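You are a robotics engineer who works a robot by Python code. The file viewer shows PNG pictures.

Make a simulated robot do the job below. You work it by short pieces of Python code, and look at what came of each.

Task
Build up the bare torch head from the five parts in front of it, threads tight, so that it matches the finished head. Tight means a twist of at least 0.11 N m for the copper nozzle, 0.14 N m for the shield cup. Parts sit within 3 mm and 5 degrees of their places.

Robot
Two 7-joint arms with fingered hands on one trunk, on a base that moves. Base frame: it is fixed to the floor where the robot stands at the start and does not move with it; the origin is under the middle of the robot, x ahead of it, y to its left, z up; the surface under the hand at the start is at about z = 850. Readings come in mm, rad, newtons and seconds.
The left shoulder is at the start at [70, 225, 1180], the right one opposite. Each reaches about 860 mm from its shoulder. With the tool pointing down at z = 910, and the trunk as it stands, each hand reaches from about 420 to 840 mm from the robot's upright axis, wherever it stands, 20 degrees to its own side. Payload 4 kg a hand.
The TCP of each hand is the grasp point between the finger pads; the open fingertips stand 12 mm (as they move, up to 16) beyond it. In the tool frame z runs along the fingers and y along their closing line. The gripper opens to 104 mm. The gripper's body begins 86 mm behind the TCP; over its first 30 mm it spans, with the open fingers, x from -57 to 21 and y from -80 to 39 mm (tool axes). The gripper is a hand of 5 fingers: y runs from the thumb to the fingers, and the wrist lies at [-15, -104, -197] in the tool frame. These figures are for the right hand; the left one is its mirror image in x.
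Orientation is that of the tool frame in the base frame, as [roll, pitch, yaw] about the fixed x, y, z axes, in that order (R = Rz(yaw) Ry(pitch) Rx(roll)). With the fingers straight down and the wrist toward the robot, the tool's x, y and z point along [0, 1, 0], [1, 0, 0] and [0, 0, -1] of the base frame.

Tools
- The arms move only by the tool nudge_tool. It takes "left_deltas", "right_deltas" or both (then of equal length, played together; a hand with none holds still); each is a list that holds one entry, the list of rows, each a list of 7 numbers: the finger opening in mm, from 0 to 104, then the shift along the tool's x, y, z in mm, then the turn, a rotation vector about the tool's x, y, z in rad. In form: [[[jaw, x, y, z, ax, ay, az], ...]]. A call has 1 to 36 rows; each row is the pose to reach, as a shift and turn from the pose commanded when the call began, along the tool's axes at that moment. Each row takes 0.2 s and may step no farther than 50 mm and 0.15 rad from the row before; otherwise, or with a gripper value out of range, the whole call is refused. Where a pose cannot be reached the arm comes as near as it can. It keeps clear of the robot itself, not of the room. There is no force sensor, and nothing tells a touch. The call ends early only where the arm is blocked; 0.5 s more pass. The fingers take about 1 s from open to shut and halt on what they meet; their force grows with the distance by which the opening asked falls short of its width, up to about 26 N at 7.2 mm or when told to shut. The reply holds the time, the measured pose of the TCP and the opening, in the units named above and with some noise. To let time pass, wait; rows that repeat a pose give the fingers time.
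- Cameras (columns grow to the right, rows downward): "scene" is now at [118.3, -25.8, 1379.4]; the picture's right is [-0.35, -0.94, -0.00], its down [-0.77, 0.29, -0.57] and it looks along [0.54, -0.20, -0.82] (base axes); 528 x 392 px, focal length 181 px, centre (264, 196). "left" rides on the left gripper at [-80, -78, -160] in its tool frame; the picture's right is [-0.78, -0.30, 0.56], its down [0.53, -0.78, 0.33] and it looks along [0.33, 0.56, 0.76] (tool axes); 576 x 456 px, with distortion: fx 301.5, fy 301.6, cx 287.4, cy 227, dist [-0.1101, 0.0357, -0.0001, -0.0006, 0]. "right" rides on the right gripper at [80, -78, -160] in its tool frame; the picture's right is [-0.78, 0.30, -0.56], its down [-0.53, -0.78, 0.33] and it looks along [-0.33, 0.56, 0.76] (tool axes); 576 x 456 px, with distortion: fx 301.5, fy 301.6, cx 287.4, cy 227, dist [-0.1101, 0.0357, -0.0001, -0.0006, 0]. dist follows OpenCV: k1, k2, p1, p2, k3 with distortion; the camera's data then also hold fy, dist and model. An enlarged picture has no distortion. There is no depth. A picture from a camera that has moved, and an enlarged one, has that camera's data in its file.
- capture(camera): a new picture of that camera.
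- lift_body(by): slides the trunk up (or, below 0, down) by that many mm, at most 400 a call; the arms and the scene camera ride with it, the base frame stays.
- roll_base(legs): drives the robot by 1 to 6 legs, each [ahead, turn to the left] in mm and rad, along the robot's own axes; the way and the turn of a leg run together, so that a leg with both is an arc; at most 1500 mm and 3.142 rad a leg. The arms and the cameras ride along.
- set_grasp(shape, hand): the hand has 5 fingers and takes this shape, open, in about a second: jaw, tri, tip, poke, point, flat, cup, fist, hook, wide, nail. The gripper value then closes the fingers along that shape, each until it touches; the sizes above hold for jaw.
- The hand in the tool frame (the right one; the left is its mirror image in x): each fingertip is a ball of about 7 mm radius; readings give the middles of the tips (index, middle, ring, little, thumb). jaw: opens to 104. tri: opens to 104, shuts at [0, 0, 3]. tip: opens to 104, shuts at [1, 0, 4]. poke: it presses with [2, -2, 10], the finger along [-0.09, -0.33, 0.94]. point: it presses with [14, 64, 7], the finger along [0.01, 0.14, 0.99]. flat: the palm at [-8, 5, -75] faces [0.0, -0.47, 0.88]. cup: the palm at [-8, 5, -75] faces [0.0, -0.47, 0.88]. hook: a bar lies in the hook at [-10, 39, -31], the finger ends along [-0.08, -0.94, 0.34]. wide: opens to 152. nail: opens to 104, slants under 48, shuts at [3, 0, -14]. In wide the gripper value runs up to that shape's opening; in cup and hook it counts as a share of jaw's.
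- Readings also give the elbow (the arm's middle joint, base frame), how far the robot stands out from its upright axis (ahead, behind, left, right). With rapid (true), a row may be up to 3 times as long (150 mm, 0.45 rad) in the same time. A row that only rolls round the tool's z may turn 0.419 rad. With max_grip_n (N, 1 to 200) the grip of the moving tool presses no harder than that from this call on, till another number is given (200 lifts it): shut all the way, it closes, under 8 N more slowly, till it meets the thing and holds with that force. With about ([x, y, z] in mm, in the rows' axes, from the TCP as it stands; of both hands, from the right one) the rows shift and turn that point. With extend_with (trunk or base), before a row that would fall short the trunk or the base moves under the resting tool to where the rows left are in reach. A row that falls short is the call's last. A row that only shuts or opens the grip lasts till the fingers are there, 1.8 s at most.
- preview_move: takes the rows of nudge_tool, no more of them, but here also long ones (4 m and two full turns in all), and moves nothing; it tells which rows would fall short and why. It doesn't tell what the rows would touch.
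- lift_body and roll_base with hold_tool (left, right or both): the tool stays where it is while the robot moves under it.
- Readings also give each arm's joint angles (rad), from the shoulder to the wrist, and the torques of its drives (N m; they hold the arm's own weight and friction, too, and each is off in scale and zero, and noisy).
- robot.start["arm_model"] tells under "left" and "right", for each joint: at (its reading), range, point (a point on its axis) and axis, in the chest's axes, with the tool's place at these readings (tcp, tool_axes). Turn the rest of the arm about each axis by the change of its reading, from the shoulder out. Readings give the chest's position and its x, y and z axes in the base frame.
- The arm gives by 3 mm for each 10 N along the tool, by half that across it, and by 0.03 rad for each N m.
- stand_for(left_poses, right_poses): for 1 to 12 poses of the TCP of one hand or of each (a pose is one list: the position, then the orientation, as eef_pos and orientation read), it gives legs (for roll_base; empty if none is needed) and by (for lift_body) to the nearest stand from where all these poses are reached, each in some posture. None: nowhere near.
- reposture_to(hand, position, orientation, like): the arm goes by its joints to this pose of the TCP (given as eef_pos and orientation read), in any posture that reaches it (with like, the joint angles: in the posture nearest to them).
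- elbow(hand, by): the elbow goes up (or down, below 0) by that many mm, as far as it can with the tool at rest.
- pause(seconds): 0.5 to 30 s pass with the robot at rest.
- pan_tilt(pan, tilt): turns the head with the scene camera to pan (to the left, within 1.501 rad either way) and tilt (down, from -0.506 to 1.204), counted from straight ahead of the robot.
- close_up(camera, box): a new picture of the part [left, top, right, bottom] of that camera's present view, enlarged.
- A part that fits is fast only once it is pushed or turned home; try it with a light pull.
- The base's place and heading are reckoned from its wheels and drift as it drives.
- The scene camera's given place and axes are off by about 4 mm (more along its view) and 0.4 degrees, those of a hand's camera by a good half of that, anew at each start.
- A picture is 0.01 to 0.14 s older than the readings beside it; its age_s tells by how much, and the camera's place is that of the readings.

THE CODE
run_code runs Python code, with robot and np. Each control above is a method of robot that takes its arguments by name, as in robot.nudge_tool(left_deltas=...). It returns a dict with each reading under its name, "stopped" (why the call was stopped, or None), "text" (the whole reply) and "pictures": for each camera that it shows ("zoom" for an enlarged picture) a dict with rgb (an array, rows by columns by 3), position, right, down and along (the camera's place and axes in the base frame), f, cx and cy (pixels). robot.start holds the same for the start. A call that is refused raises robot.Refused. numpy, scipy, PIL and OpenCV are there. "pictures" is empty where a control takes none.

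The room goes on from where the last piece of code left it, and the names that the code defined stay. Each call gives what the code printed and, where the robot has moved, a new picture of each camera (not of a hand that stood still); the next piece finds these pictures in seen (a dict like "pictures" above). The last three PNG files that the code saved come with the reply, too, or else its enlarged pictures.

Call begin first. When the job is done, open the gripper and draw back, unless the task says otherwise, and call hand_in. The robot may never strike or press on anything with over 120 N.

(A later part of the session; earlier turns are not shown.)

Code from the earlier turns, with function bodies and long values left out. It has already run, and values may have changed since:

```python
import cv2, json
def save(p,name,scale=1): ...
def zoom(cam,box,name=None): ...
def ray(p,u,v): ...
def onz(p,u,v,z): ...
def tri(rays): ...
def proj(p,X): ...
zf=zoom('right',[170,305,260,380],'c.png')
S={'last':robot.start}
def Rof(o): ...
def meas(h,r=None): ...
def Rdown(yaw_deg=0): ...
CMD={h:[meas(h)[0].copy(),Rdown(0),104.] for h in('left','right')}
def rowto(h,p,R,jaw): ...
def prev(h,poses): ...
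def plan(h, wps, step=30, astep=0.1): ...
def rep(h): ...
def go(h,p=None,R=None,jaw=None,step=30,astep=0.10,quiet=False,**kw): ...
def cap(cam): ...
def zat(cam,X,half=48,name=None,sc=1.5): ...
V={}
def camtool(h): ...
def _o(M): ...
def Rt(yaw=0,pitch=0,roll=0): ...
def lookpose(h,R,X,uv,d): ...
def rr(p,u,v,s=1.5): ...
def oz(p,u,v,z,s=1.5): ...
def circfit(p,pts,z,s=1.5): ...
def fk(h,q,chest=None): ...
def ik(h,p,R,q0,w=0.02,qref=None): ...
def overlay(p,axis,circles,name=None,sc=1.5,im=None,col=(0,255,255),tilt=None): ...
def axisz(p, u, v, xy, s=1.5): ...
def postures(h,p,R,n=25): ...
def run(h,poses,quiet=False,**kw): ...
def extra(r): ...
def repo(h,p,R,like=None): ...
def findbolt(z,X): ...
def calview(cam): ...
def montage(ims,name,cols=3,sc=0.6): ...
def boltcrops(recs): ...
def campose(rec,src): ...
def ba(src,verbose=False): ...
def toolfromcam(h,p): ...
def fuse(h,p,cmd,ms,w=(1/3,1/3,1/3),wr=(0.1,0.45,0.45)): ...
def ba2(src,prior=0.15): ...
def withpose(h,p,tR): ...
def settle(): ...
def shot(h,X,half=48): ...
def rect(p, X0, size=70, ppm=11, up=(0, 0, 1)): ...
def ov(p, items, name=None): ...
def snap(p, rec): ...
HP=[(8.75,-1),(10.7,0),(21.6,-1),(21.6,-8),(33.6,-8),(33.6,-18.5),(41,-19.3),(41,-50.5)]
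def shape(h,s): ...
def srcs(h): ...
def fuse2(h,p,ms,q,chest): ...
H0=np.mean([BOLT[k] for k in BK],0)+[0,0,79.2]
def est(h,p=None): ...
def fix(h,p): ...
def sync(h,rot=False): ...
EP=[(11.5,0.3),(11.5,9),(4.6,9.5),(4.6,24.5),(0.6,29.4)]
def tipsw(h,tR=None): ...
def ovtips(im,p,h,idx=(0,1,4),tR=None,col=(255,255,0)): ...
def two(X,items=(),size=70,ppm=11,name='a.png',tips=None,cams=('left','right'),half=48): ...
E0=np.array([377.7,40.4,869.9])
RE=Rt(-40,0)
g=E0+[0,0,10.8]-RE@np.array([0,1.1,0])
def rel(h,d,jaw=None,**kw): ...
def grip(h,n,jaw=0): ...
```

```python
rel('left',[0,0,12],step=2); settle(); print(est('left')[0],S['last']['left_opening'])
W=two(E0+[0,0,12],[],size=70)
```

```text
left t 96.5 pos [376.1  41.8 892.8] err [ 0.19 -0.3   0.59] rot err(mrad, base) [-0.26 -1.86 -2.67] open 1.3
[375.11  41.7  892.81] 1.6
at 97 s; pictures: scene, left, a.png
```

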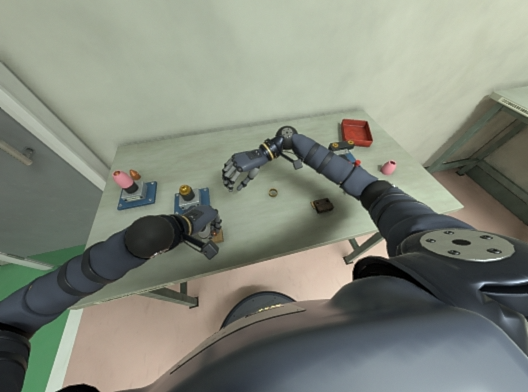

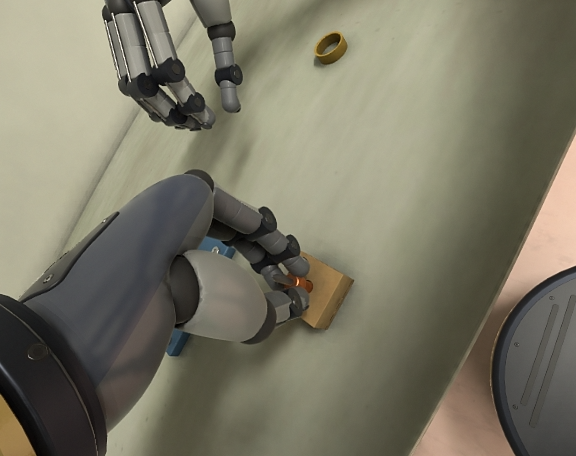

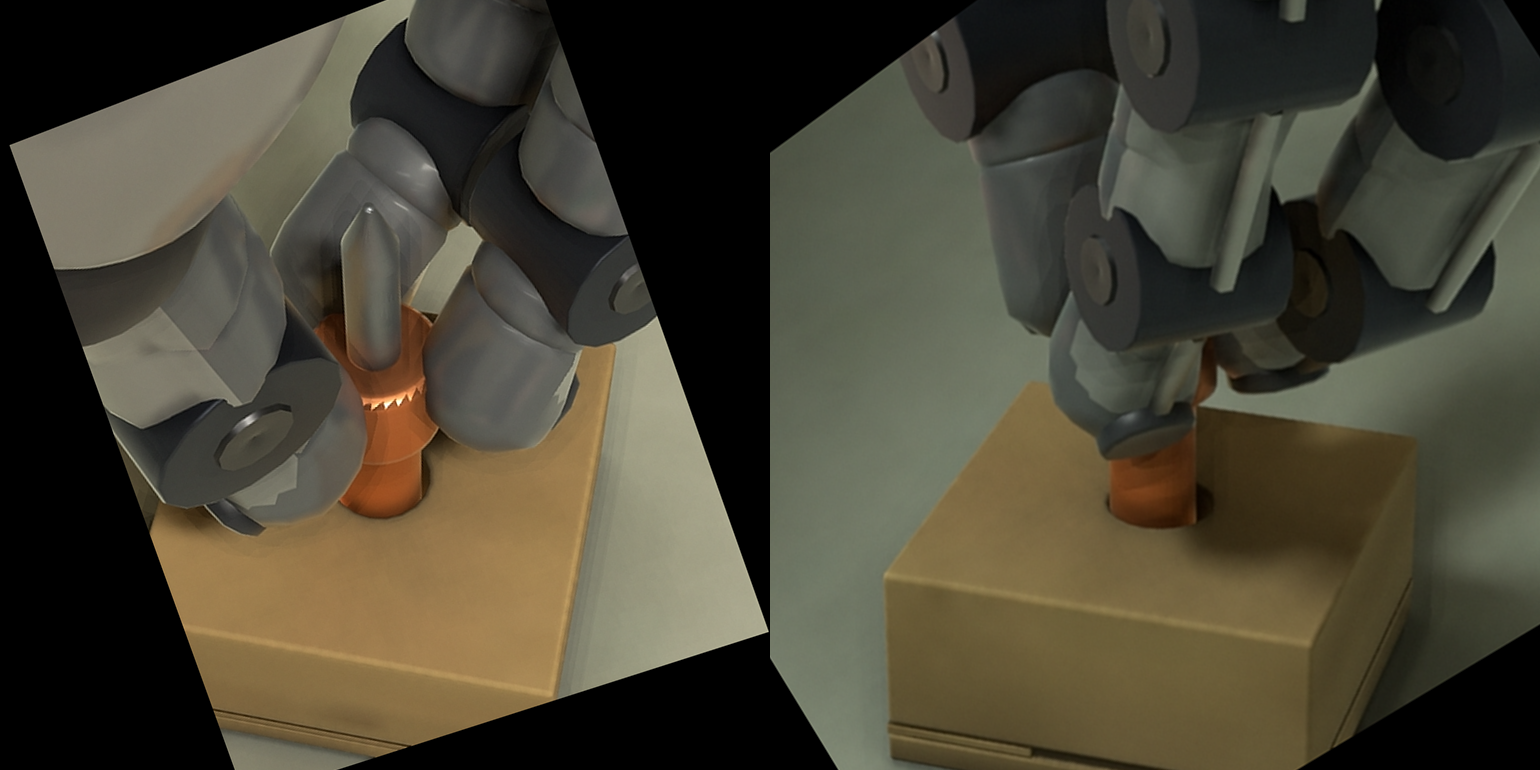

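```python
rel('left',[0,0,20],step=3); settle(); print(est('left')[0],S['last']['left_opening'],S['last']['left_fingertips'])
W=two(E0+[0,0,30],[],size=70)
```

```text
left t 98.6 pos [375.6  41.7 913. ] err [-0.31 -0.4   0.79] rot err(mrad, base) [-0.26 -1.86 -2.67] open 1.6
[375.37  41.35 912.52] 1.6 [[-8.8, 7.8, 3.9], [9.9, 7.1, 4.3], [25.4, -4.1, -66.8], [36.7, -6.1, -71.5], [0.4, -9.7, 3.9]]
at 99 s; pictures: scene, left, a.png
```

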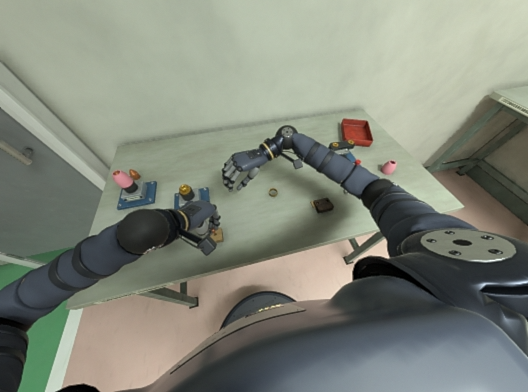

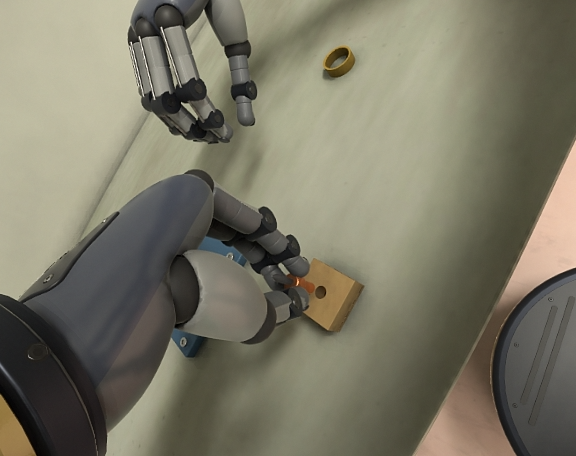

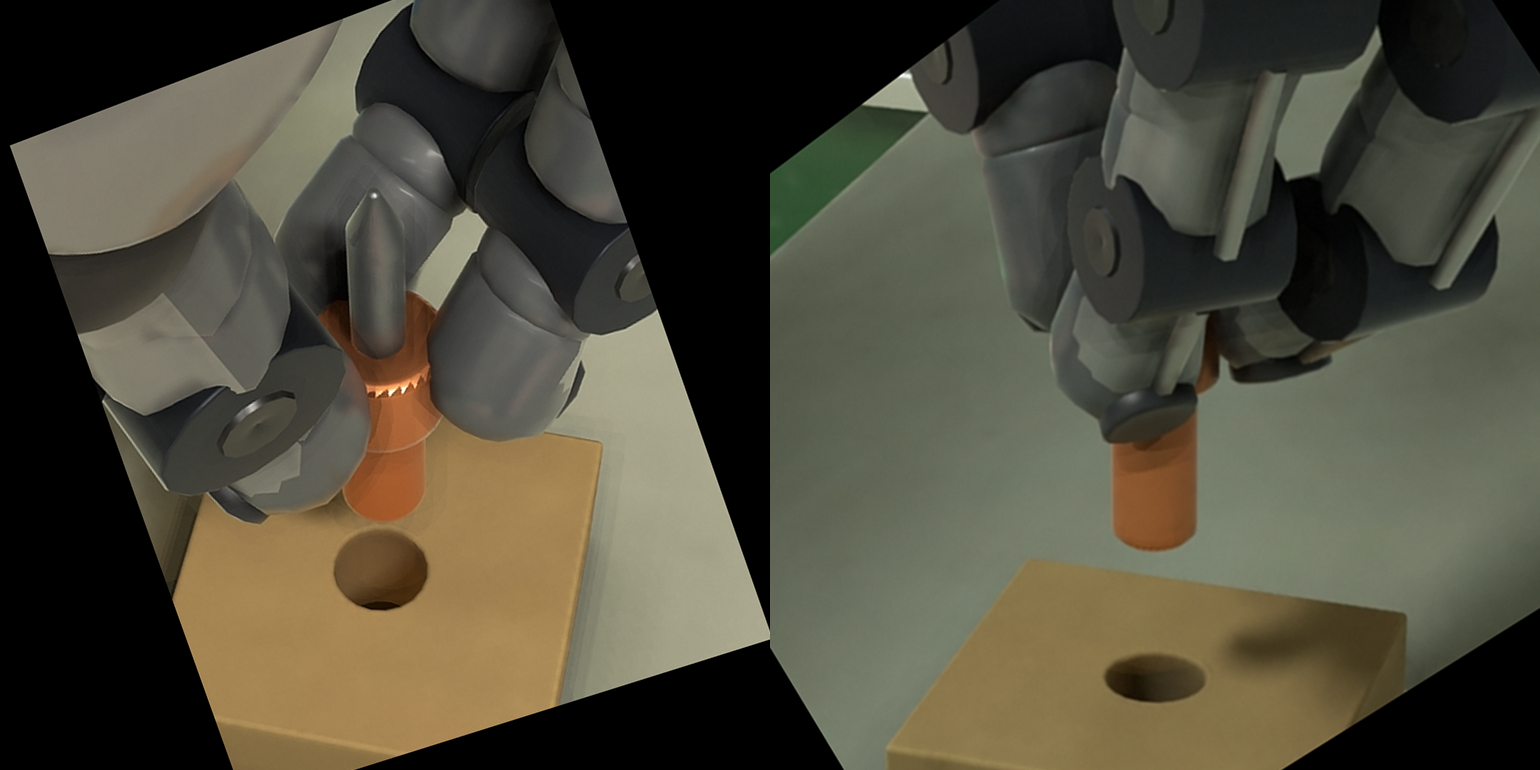

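```python
t,R=est('left')
B,e=tri([ray(W[0],384,489),ray(W[1],385,534)]); print(B,e,R.T@(B-t))
OFF=R.T@(B-t)
ROBS=Rt(85,42); POBS,cam,dn=lookpose('right',ROBS,H0+[0,0,5],(185,200),320); print(POBS,cam,dn,ik('right',POBS,ROBS,S['last']['right_joint angles']))
go('right',[520,-70,985],Rt(92,38)); go('right',POBS,ROBS)
rel('left',[0,0,85],step=12)
tgt=H0+[0,0,12]-RE@OFF
go('left',[tgt[0],tgt[1],CMD['left'][0][2]],step=15); go('left',tgt,step=8); sync('left')
W=two(H0+[0,0,5],[(H0,HP,(0,255,255))],size=70)
```

```text
[377.09  40.66 884.12] [0.6693456690210285, 0.6693456690210663] [ 0.54  1.7  28.4 ]
[595.54 -51.32 981.05] [ 501.46 -208.75 1047.76] [ 0.1   0.94 -0.32] (array([ 0.88,  0.51, -0.71,  1.28,  2.1 , -1.12, -1.24]), np.float64(1.0464189181175449e-05), np.float64(0.7610818046302734))
right t 100.3 pos [519.1 -70.  986.3] err [-0.9  0.   1.3] rot err(mrad, base) [-5.67  0.79  4.69] open 18.3
right t 101.5 pos [595.9 -53.4 982.8] err [ 0.36 -2.08  1.75] rot err(mrad, base) [1.72 1.86 0.67] open 18.3
left t 103.4 pos [375.9  41.6 998.5] err [-0.01 -0.5   1.29] rot err(mrad, base) [-0.26 -1.86 -2.67] open 1.6
left t 106.2 pos [532.8  91.2 996.2] err [ 0.22 -2.61 -1.01] rot err(mrad, base) [-0.26 -1.86 -2.67] open 2.2
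left t 107.0 pos [532.7  91.3 984.1] err [ 0.12 -2.51  1.89] rot err(mrad, base) [-0.26 -1.86 -2.67] open 2.3
sync left [ 0.09 -1.81  0.6 ] [ 0.15 -1.67 -0.93]
at 107 s; pictures: scene, right, left, a.png
```

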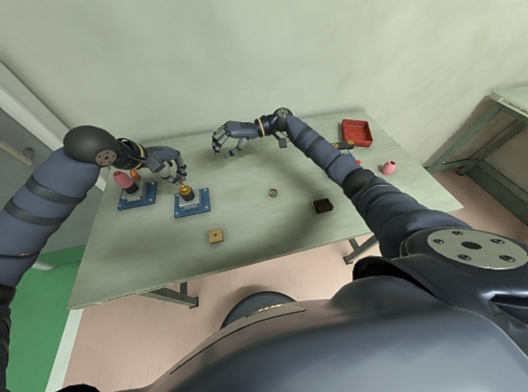

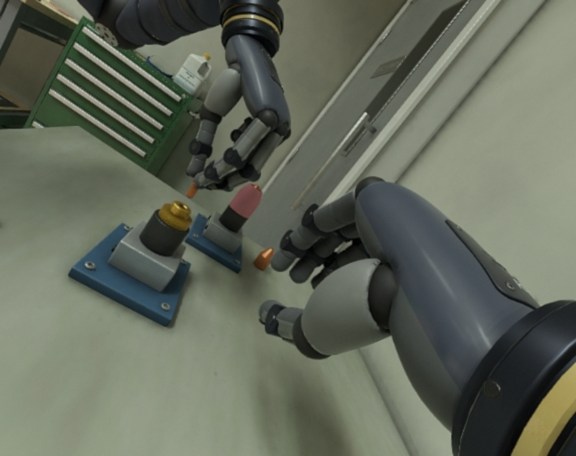

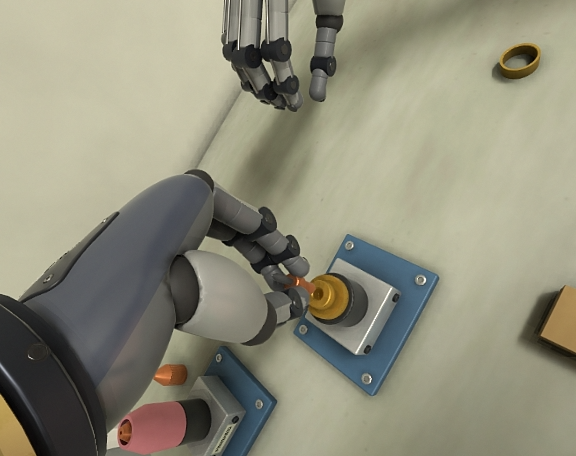

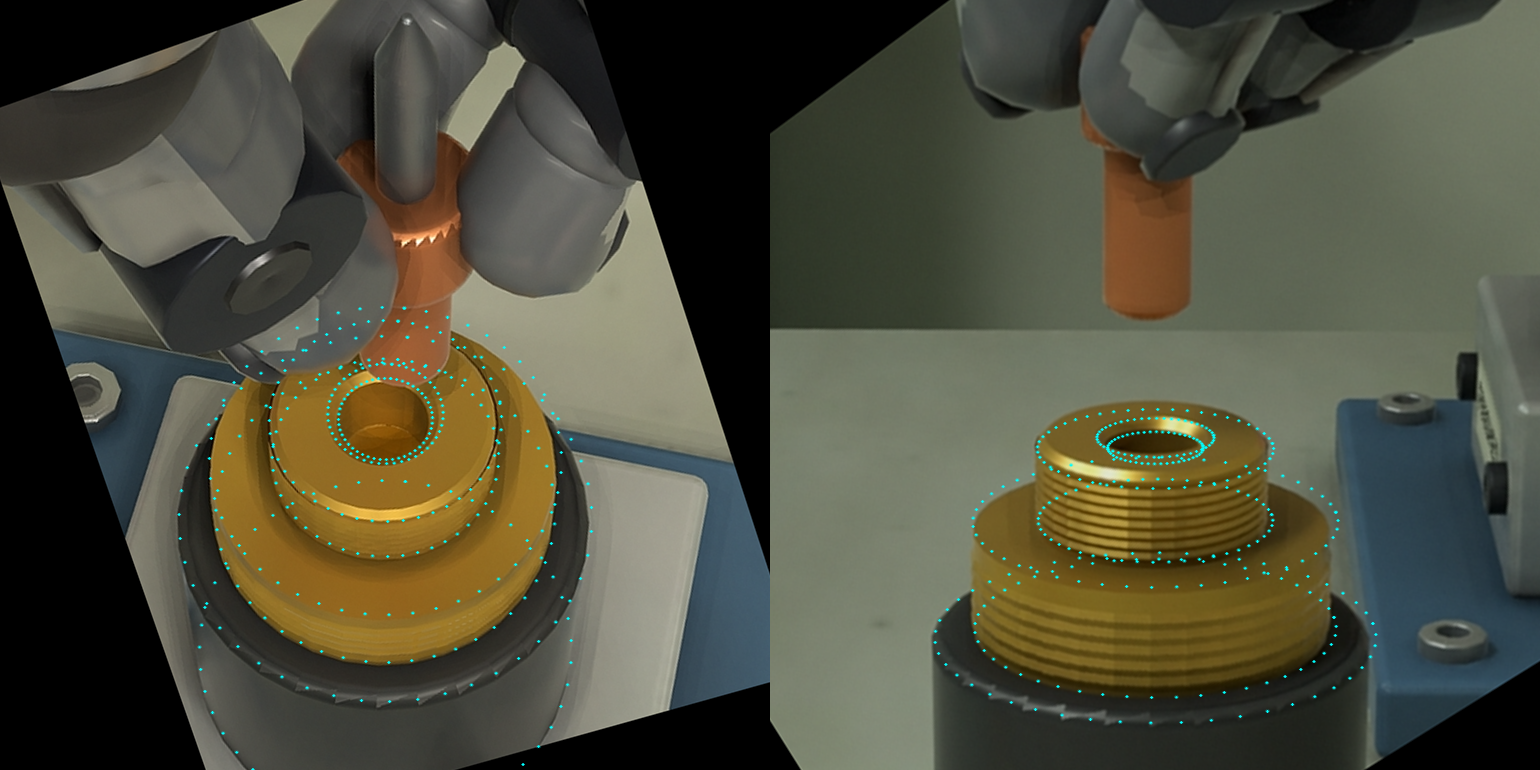

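```python
def lat(W,dpx,ppm=11):
    A=np.array([w['right'][:2] for w in W]); return np.linalg.solve(A,np.array(dpx)/ppm)
d=lat(W,[20,-5]); print(d)
rel('left',[-d[0],-d[1],-10],step=3); settle(); print(est('left')[0],CMD['left'][0])
W=two(H0+[0,0,3],[],size=50,ppm=15)
```

```text
[-0.67 -1.9 ]
left t 108.6 pos [534.6  94.1 972.5] err [ 1.26  0.19 -0.31] rot err(mrad, base) [ 1.15 -0.19 -2.66] open 2.4
[533.43  93.98 972.57] [533.34  93.91 972.81]
at 109 s; pictures: scene, left, a.png
```

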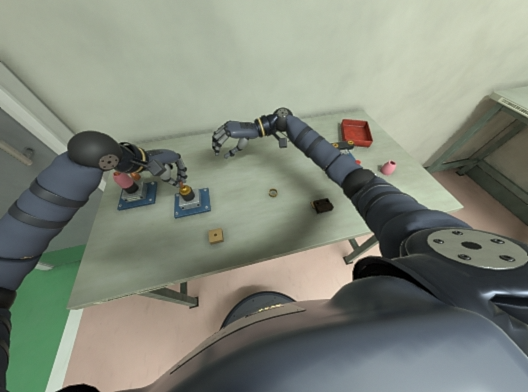

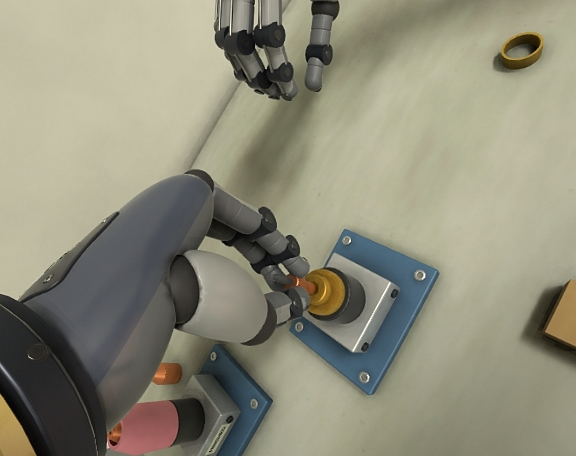

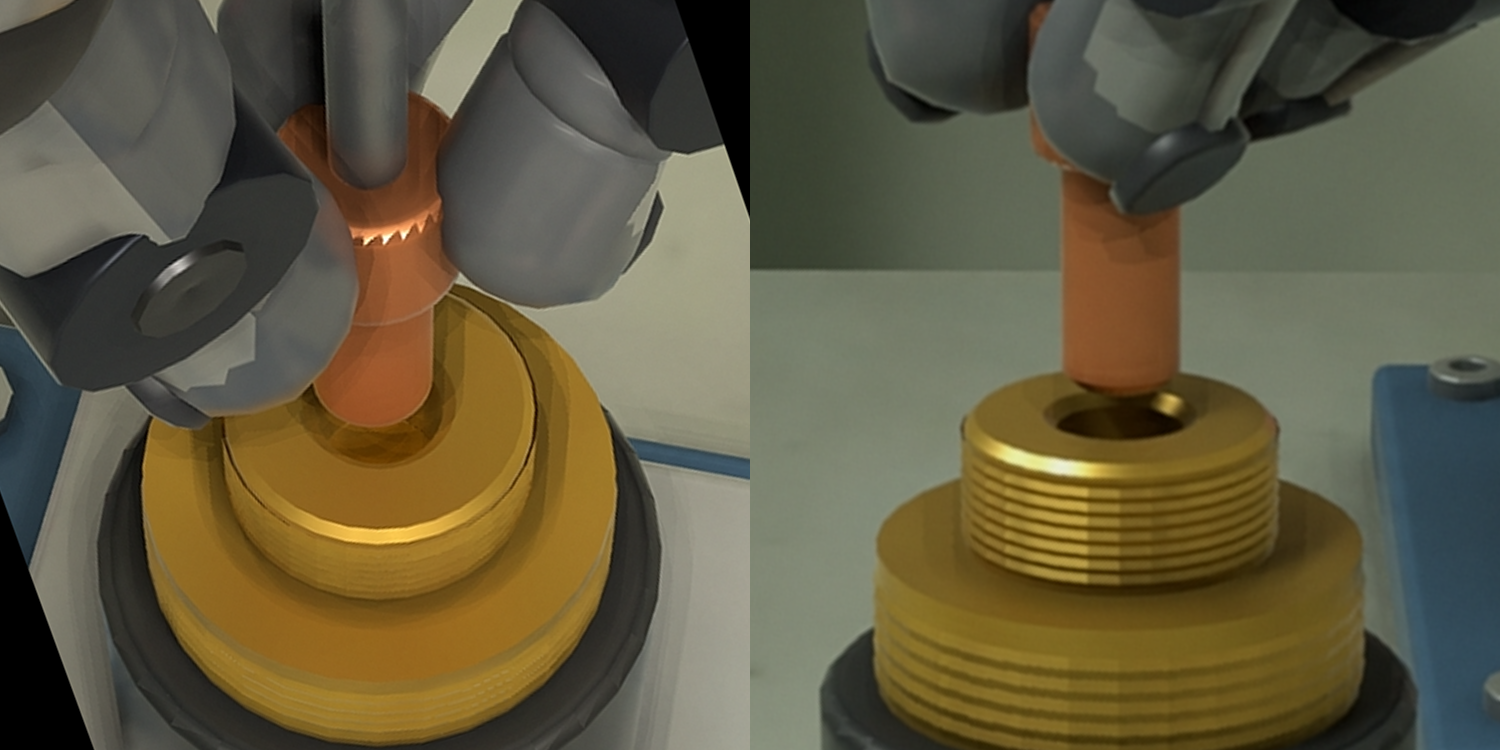

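```python
d=lat(W,[-7,1.5],15); print(d)
rel('left',[-d[0],-d[1],-1]); rel('left',[0,0,-9],step=1.5); settle(); print(est('left')[0],CMD['left'][0],S['last']['left_joint torques'])
W=two(H0+[0,0,3],[],size=50,ppm=15)
```

```text
[0.15 0.48]
left t 109.6 pos [534.3  95.2 972.1] err [1.12 1.77 0.29] rot err(mrad, base) [-0.26 -1.86 -2.67] open 2.4
left t 111.3 pos [534.6  94.4 962.3] err [ 1.42  0.97 -0.51] rot err(mrad, base) [-0.26 -1.86 -2.67] open 2.4
[532.61  94.55 962.41] [533.18  93.43 962.81] [15.23, 3.48, 6.78, 2.19, -0.26, 0.69, 0.1]
at 112 s; pictures: scene, left, a.png
```

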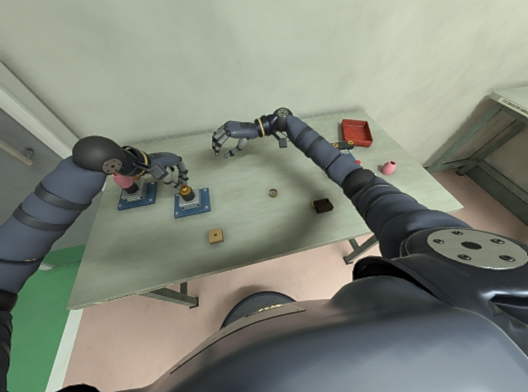

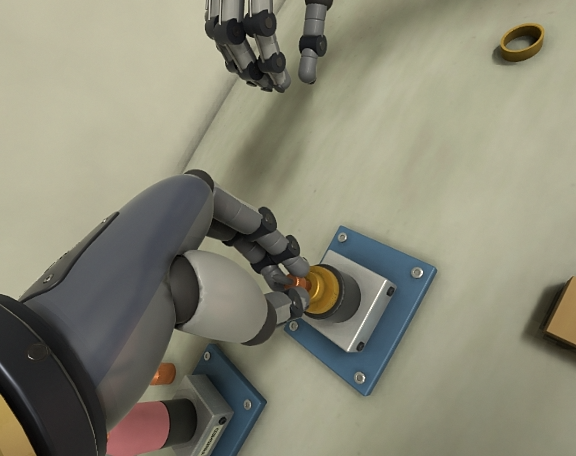

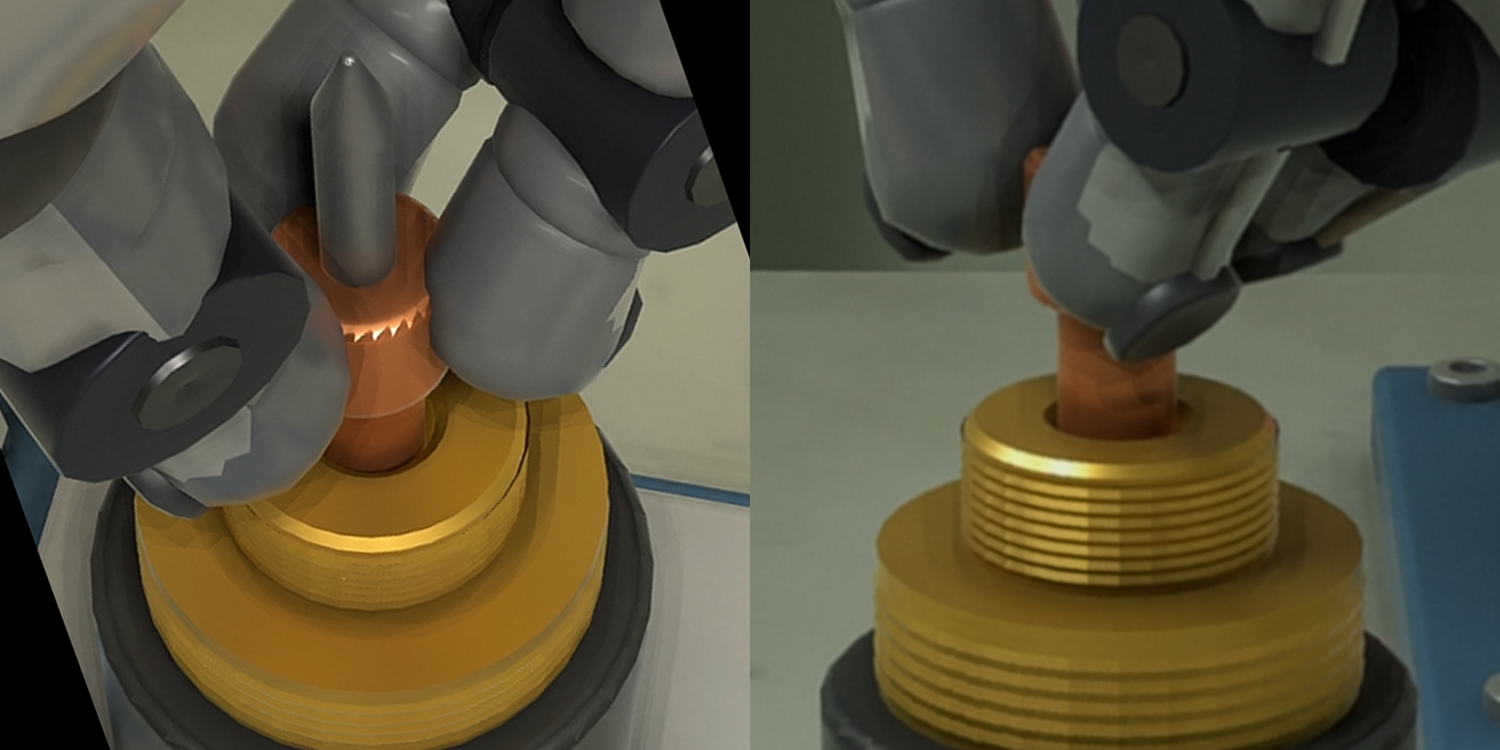

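```python
rel('left',[0,-0.7,-9.5],step=1.5); settle(); print(est('left')[0],CMD['left'][0],S['last']['left_joint torques'])
W=two(H0+[0,0,3],[],size=50,ppm=15)
```

```text
left t 113.4 pos [532.   95.  954.4] err [-1.18  2.27  1.09] rot err(mrad, base) [-1.55 -3.39 -2.67] open 2.4
[533.08  94.16 954.51] [533.18  92.73 953.31] [13.94, 2.93, 5.74, 1.84, -0.27, 0.53, 0.05]
at 114 s; pictures: scene, left, a.png
```

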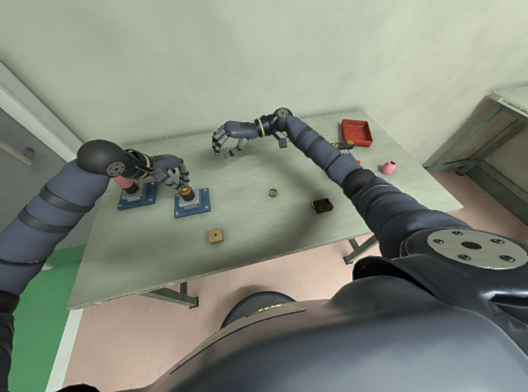

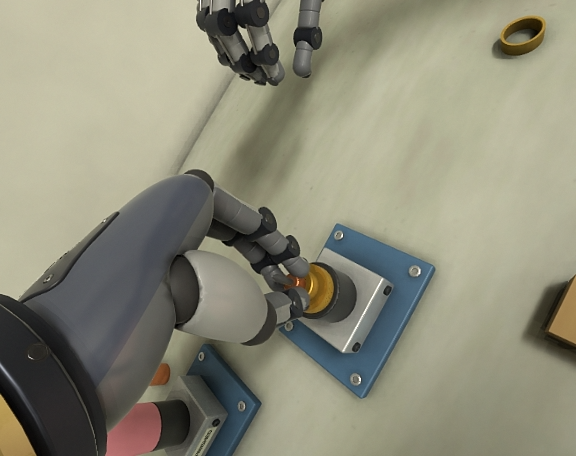

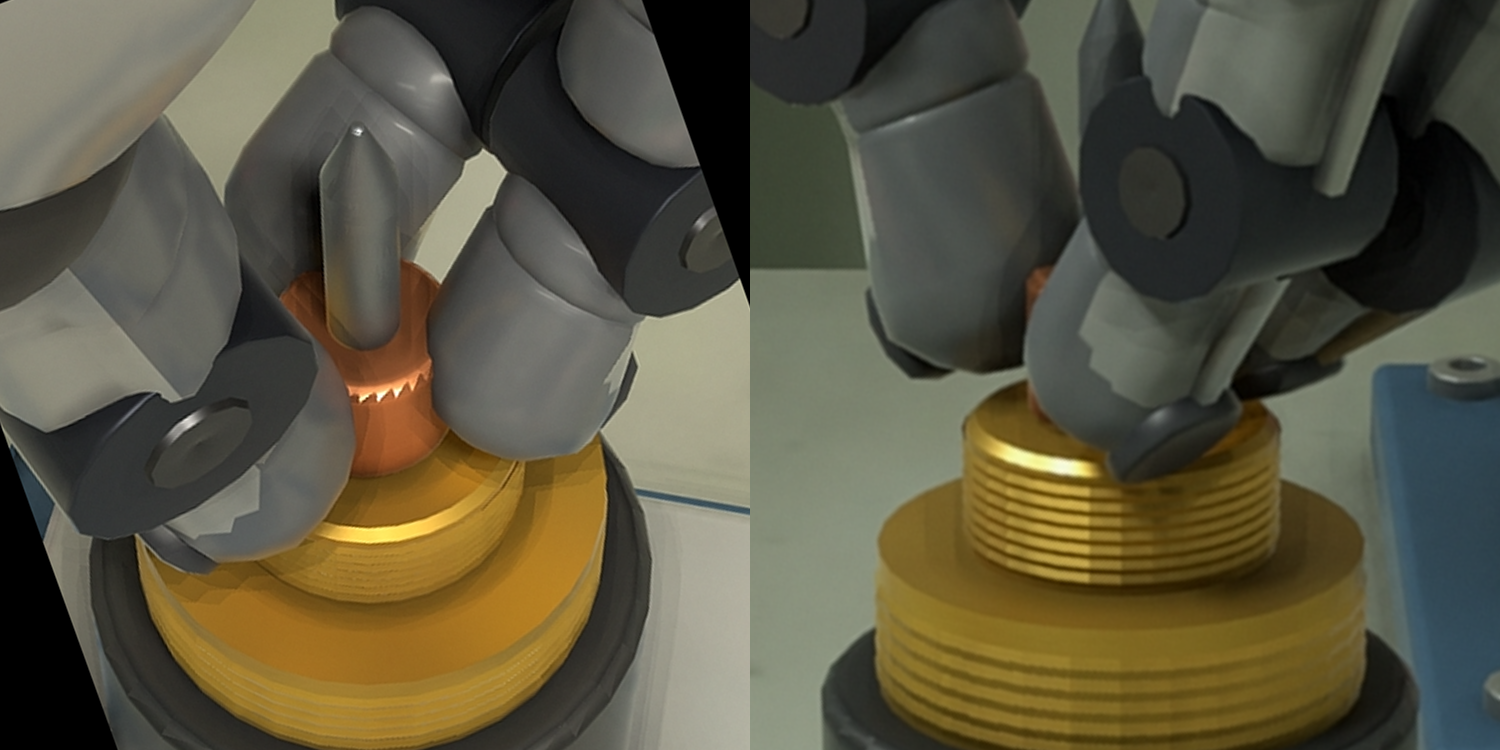

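```python
rel('left',[0,0,-1.5]); settle(); print(est('left')[0],S['last']['left_joint torques'])
rel('left',[0,0,2]); go('left',jaw=26); settle(); rel('left',[0,0,45],step=5); settle()
W=two(H0+[0,0,10],[(H0,EP,(0,255,255))],size=50,ppm=15)
```

```text
left t 114.4 pos [532.   94.8 954.3] err [-1.18  2.07  2.49] rot err(mrad, base) [-3.08 -2.11 -2.66] open 2.3
[532.57  94.04 954.14] [12.4, 3.32, 4.3, 1.92, 0.03, 0.05, 0.1]
left t 115.3 pos [532.   94.8 954.4] err [-1.18  2.07  0.59] rot err(mrad, base) [-2.31 -2.75 -1.66] open 2.3
left t 116.8 pos [533.1  94.  952.9] err [-0.08  1.27 -0.91] rot err(mrad, base) [-1.02 -1.22 -1.66] open 26.5
left t 119.4 pos [ 533.2   95.6 1000.2] err [0.02 2.87 1.39] rot err(mrad, base) [-1.02 -1.22 -1.66] open 26.3
at 120 s; pictures: scene, left, a.png
```

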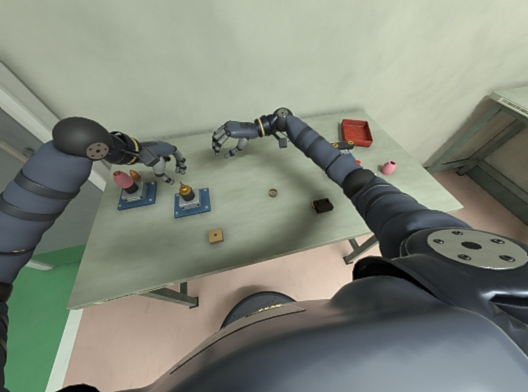

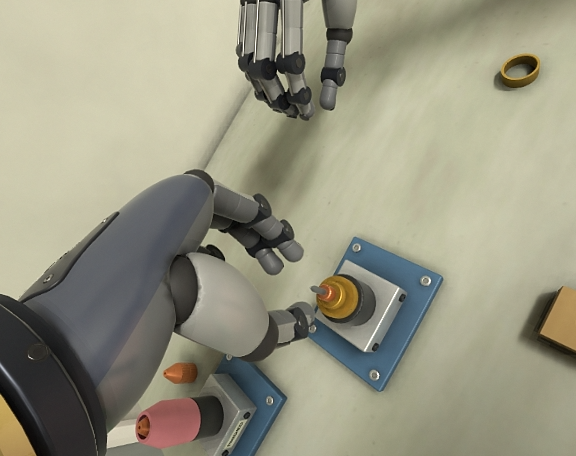

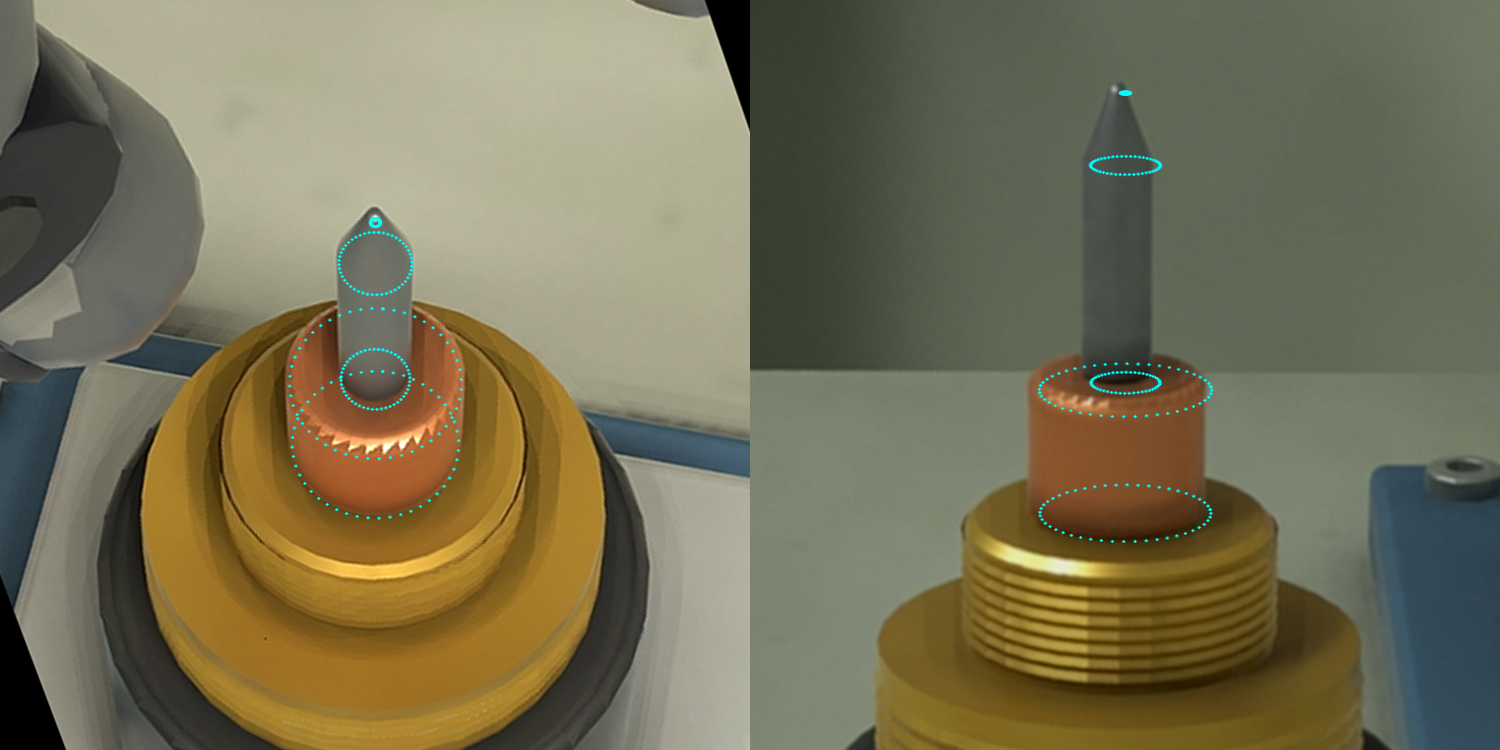

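```python
OBST={'fin':(np.array([636.5,274.]),22,977),'finblk':(np.array([636.5,274.]),45,893),'noz':(np.array([735.,283.5]),14,895),'head':(H0[:2],22,975),'headblk':(H0[:2],45,893)}
def handpts(h,p,R):
    s=1 if h=='right' else -1
    g=np.array([[s*x,y,z] for x in(-52,-17,18) for y in(-45,0,55) for z in(-129,-90,-50,-15)]+[[s*x,y,11] for x in(-35,-10,15) for y in(-28,28)]+[[s*80,-78,-160],[s*100,-90,-170],[s*-15,-104,-197]])
    return p+g@R.T
def clear(h,p,R):
    P=handpts(h,p,R); out={'table':round(P[:,2].min()-852)}
    for k,(c,r,zt) in OBST.items():
        dr=np.maximum(np.linalg.norm(P[:,:2]-c,axis=1)-r,0); dz=np.maximum(P[:,2]-zt,0); out[k]=round(np.hypot(dr,dz).min())
    return out
for yaw,pit,uv,d in[(-60,40,(390,200),320),(-55,40,(410,200),320),(-50,40,(430,200),320),(-60,35,(430,200),320),(-70,35,(400,200),330)]:
    R=Rt(yaw,pit); p,cam,dn=lookpose('left',R,H0+[0,0,5],uv,d); q,e,m=ik('left',p,R,S['last']['left_joint angles'])
    print(yaw,pit,p,cam,dn,q,round(e,2),round(m,2),clear('left',p,R))
go('right',[520,-150,1060],Rt(70,20))
go('right',[400,-440,1030],Rt(45,0)); shape('right','tri'); go('right',jaw=40); sync('right')
SW=np.array([378,-446,860.])
V['s1']=shot('right',SW,70); save(V['s1'],'a.png',1.5); print(S['last']['right_joint angles'])
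```

```text
-60 40 [529.54 248.91 985.97] [ 378.96  349.73 1058.4 ] [ 0.49 -0.8  -0.35] [ 0.28  0.56  0.2   1.75  1.68 -1.33 -0.92] 0.0 0.68 {'table': 108, 'fin': 50, 'finblk': 77, 'noz': 180, 'head': 104, 'headblk': 129}
-55 40 [530.77 253.55 995.67] [ 371.98  340.85 1068.1 ] [ 0.51 -0.77 -0.38] [ 0.25  0.56  0.23  1.82  1.62 -1.26 -0.84] 0.0 0.69 {'table': 117, 'fin': 52, 'finblk': 87, 'noz': 185, 'head': 111, 'headblk': 140}
-50 40 [ 530.99  258.5  1004.55] [ 365.19  331.63 1076.98] [ 0.53 -0.75 -0.41] [ 0.22  0.57  0.25  1.89  1.56 -1.2  -0.75] 0.0 0.62 {'table': 126, 'fin': 55, 'finblk': 96, 'noz': 189, 'head': 119, 'headblk': 150}
-60 35 [ 562.52  251.77 1015.55] [ 415.4   346.58 1101.88] [ 0.37 -0.79 -0.48] [ 0.47  0.68  0.02  1.66  1.68 -1.29 -0.83] 0.0 0.71 {'table': 138, 'fin': 34, 'finblk': 98, 'noz': 167, 'head': 117, 'headblk': 155}
-70 35 [ 563.05  252.63 1006.99] [ 434.64  371.55 1093.32] [ 0.3  -0.84 -0.44] [ 0.57  0.65 -0.03  1.49  1.78 -1.45 -1.  ] 0.0 0.55 {'table': 130, 'fin': 25, 'finblk': 89, 'noz': 157, 'head': 114, 'headblk': 147}
right t 121.5 pos [ 520.5 -150.  1060.6] err [0.5 0.  0.6] rot err(mrad, base) [-0.02  4.26 -0.52] open 18.3
right t 124.8 pos [ 398.8 -439.7 1030.7] err [-1.2  0.3  0.7] rot err(mrad, base) [-1.83  0.42  3.8 ] open 18.3
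tri 98.5 [[9.4, 58.5, 3.7], [-8.4, 57.1, 4.4], [-24.6, -7.5, -50.9], [-37.5, -8.1, -55.5], [-0.5, -58.9, 2.8]] []
right t 127.4 pos [ 398.8 -439.7 1030.9] err [-1.2  0.3  0.9] rot err(mrad, base) [-3.25 -1.    3.8 ] open 39.2
sync right [-1.27  0.83  1.36] [-2.83 -1.5   3.72]
[0.857, 1.826, -0.871, 1.915, 2.164, -1.019, -0.782]
at 128 s; pictures: scene, right, a.png
```

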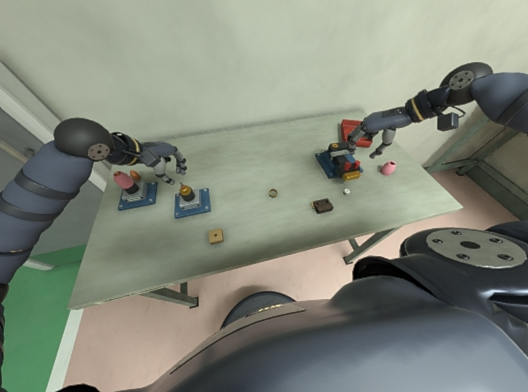

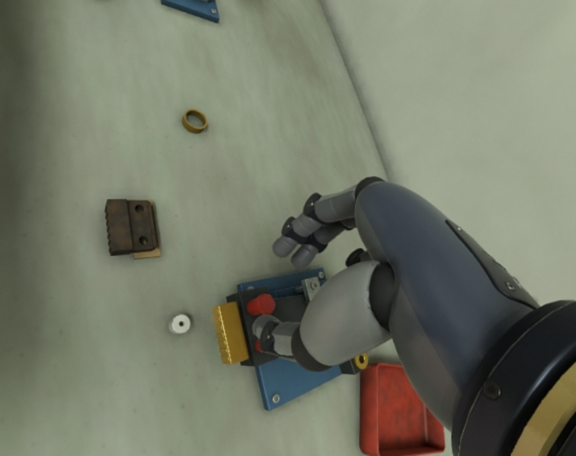

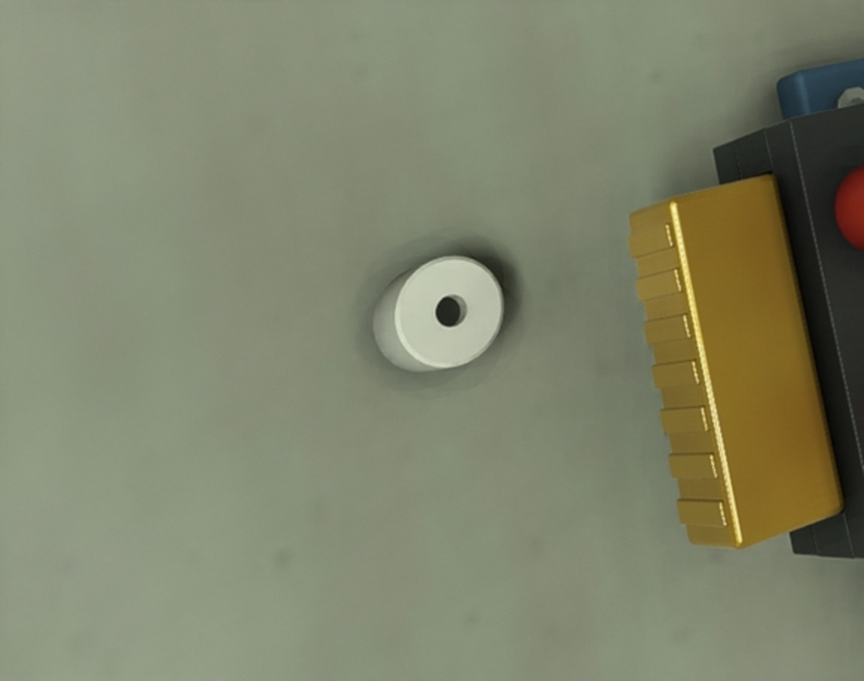

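```python
RLO=Rt(-60,40); PLO,cam,dn=lookpose('left',RLO,H0+[0,0,5],(390,200),320)
rel('left',[0,0,50]); go('left',[520,240,1060],Rt(-55,30),jaw=12); go('left',PLO,RLO)
full1=fix('right',cap('right'))
go('right',[400,-400,1000],Rt(0,0)); sync('right')
V['s2']=shot('right',SW+[15,-5,5],70); save(V['s2'],'a.png',1.5); print(S['last']['right_joint angles'])
full2=fix('right',cap('right'))
```

```text
left t 128.6 pos [ 533.4   94.3 1049.4] err [0.22 1.57 0.59] rot err(mrad, base) [-1.02 -1.22 -1.66] open 26.3
left t 130.3 pos [ 518.1  242.  1063.2] err [-1.9  2.   3.2] rot err(mrad, base) [ 0.09 -3.6   2.13] open 12.7
left t 131.4 pos [527.  250.5 984.6] err [-2.54  1.59 -1.37] rot err(mrad, base) [-1.27 -0.73  0.4 ] open 12.7
right t 133.4 pos [ 400.7 -399.6 1000.1] err [0.7 0.4 0.1] rot err(mrad, base) [-3.    0.59  0.2 ] open 39.5
sync right [ 1.19 -0.16 -0.27] [-2.93 -0.82  0.4 ]
[0.524, 1.967, -0.688, 2.311, 1.3, -0.712, 0.742]
at 134 s; pictures: scene, right, left, a.png
```

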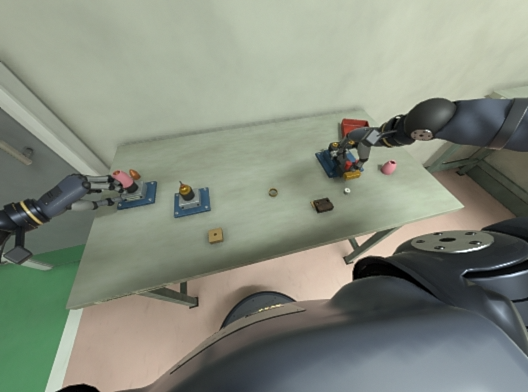

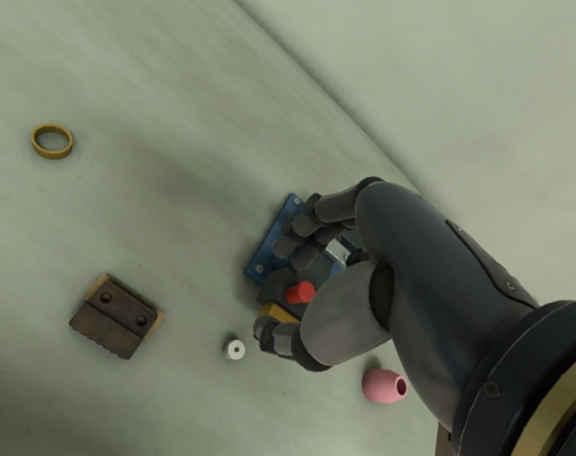

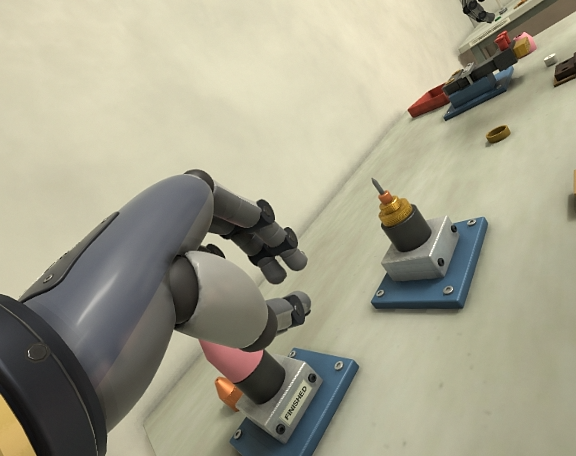

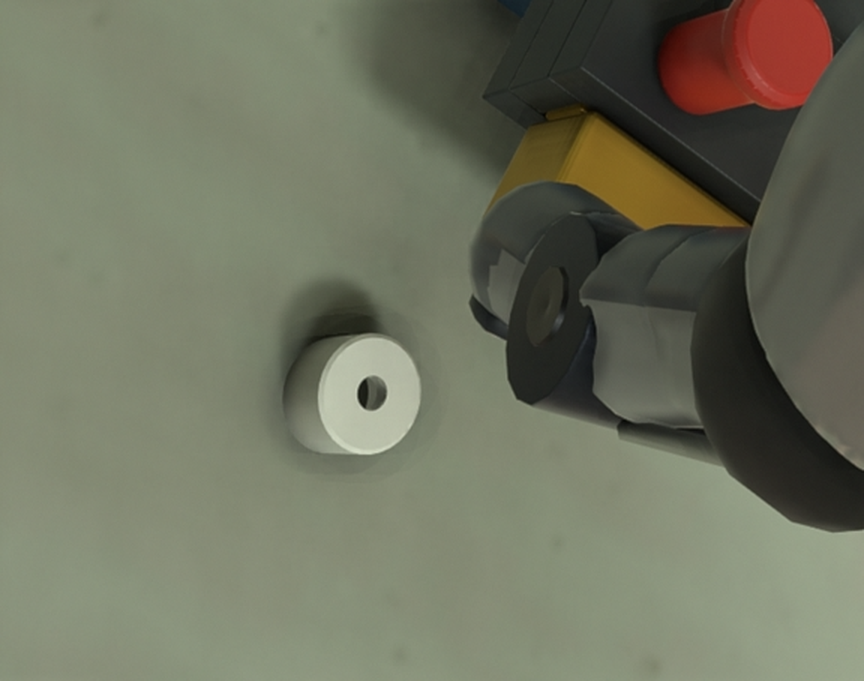

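```python
print('swirl top',tri([rr(V['s1'],451,311),rr(V['s2'],372,393)]))
print('yellow c1',tri([rr(V['s1'],675,203),rr(zf,575,162)]),'c2',tri([rr(V['s1'],738,546),rr(zf,838,342)]))
print('yellow inner',tri([rr(V['s1'],774,175),rr(V['s2'],592,113)]))
print('red pin',tri([ray(full1,267,302),rr(V['s2'],785,45)]))
print('ring',tri([ray(full1,196,119),ray(full2,52,139)]))
print('brown',onz(full1,107,200,865),onz(full1,109,254,865),onz(full1,160,258,860),onz(full1,156,201,865))
fl=rect(shot('left',[400,-460,880]),[400,-460,880],200,4)
SWP=[(18.7,0),(18.7,13),(5.6,13.5)]
s0=np.array([378,-446,852.])
montage([fl['rgb'],ov(rect(V['s2'],s0+[0,0,6],40,20),[(s0,SWP,(0,255,255))])],'a.png',2,1)
```

```text
swirl top (array([ 378.59, -443.58,  863.4 ]), [0.391824062811189, 0.39182406281110055])
yellow c1 (array([ 400.11, -438.84,  920.26]), [0.05331331303316363, 0.05331331303318444]) c2 (array([ 393.68, -491.32,  920.11]), [0.2775515763275008, 0.27755157632742306])
yellow inner (array([ 421.15, -440.3 ,  914.11]), [0.10253981668055205, 0.10253981668072687])
red pin (array([ 432.27, -450.07,  948.89]), [0.5048119330396607, 0.5048119330395651])
ring (array([ 472.43, -190.1 ,  858.67]), [0.04650392291428741, 0.04650392291420984])
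brown [ 338.95 -298.89  865.  ] [ 328.86 -356.04  865.  ] [ 377.12 -370.36  860.  ] [ 388.22 -306.68  865.  ]
at 134 s; pictures: a.png
```

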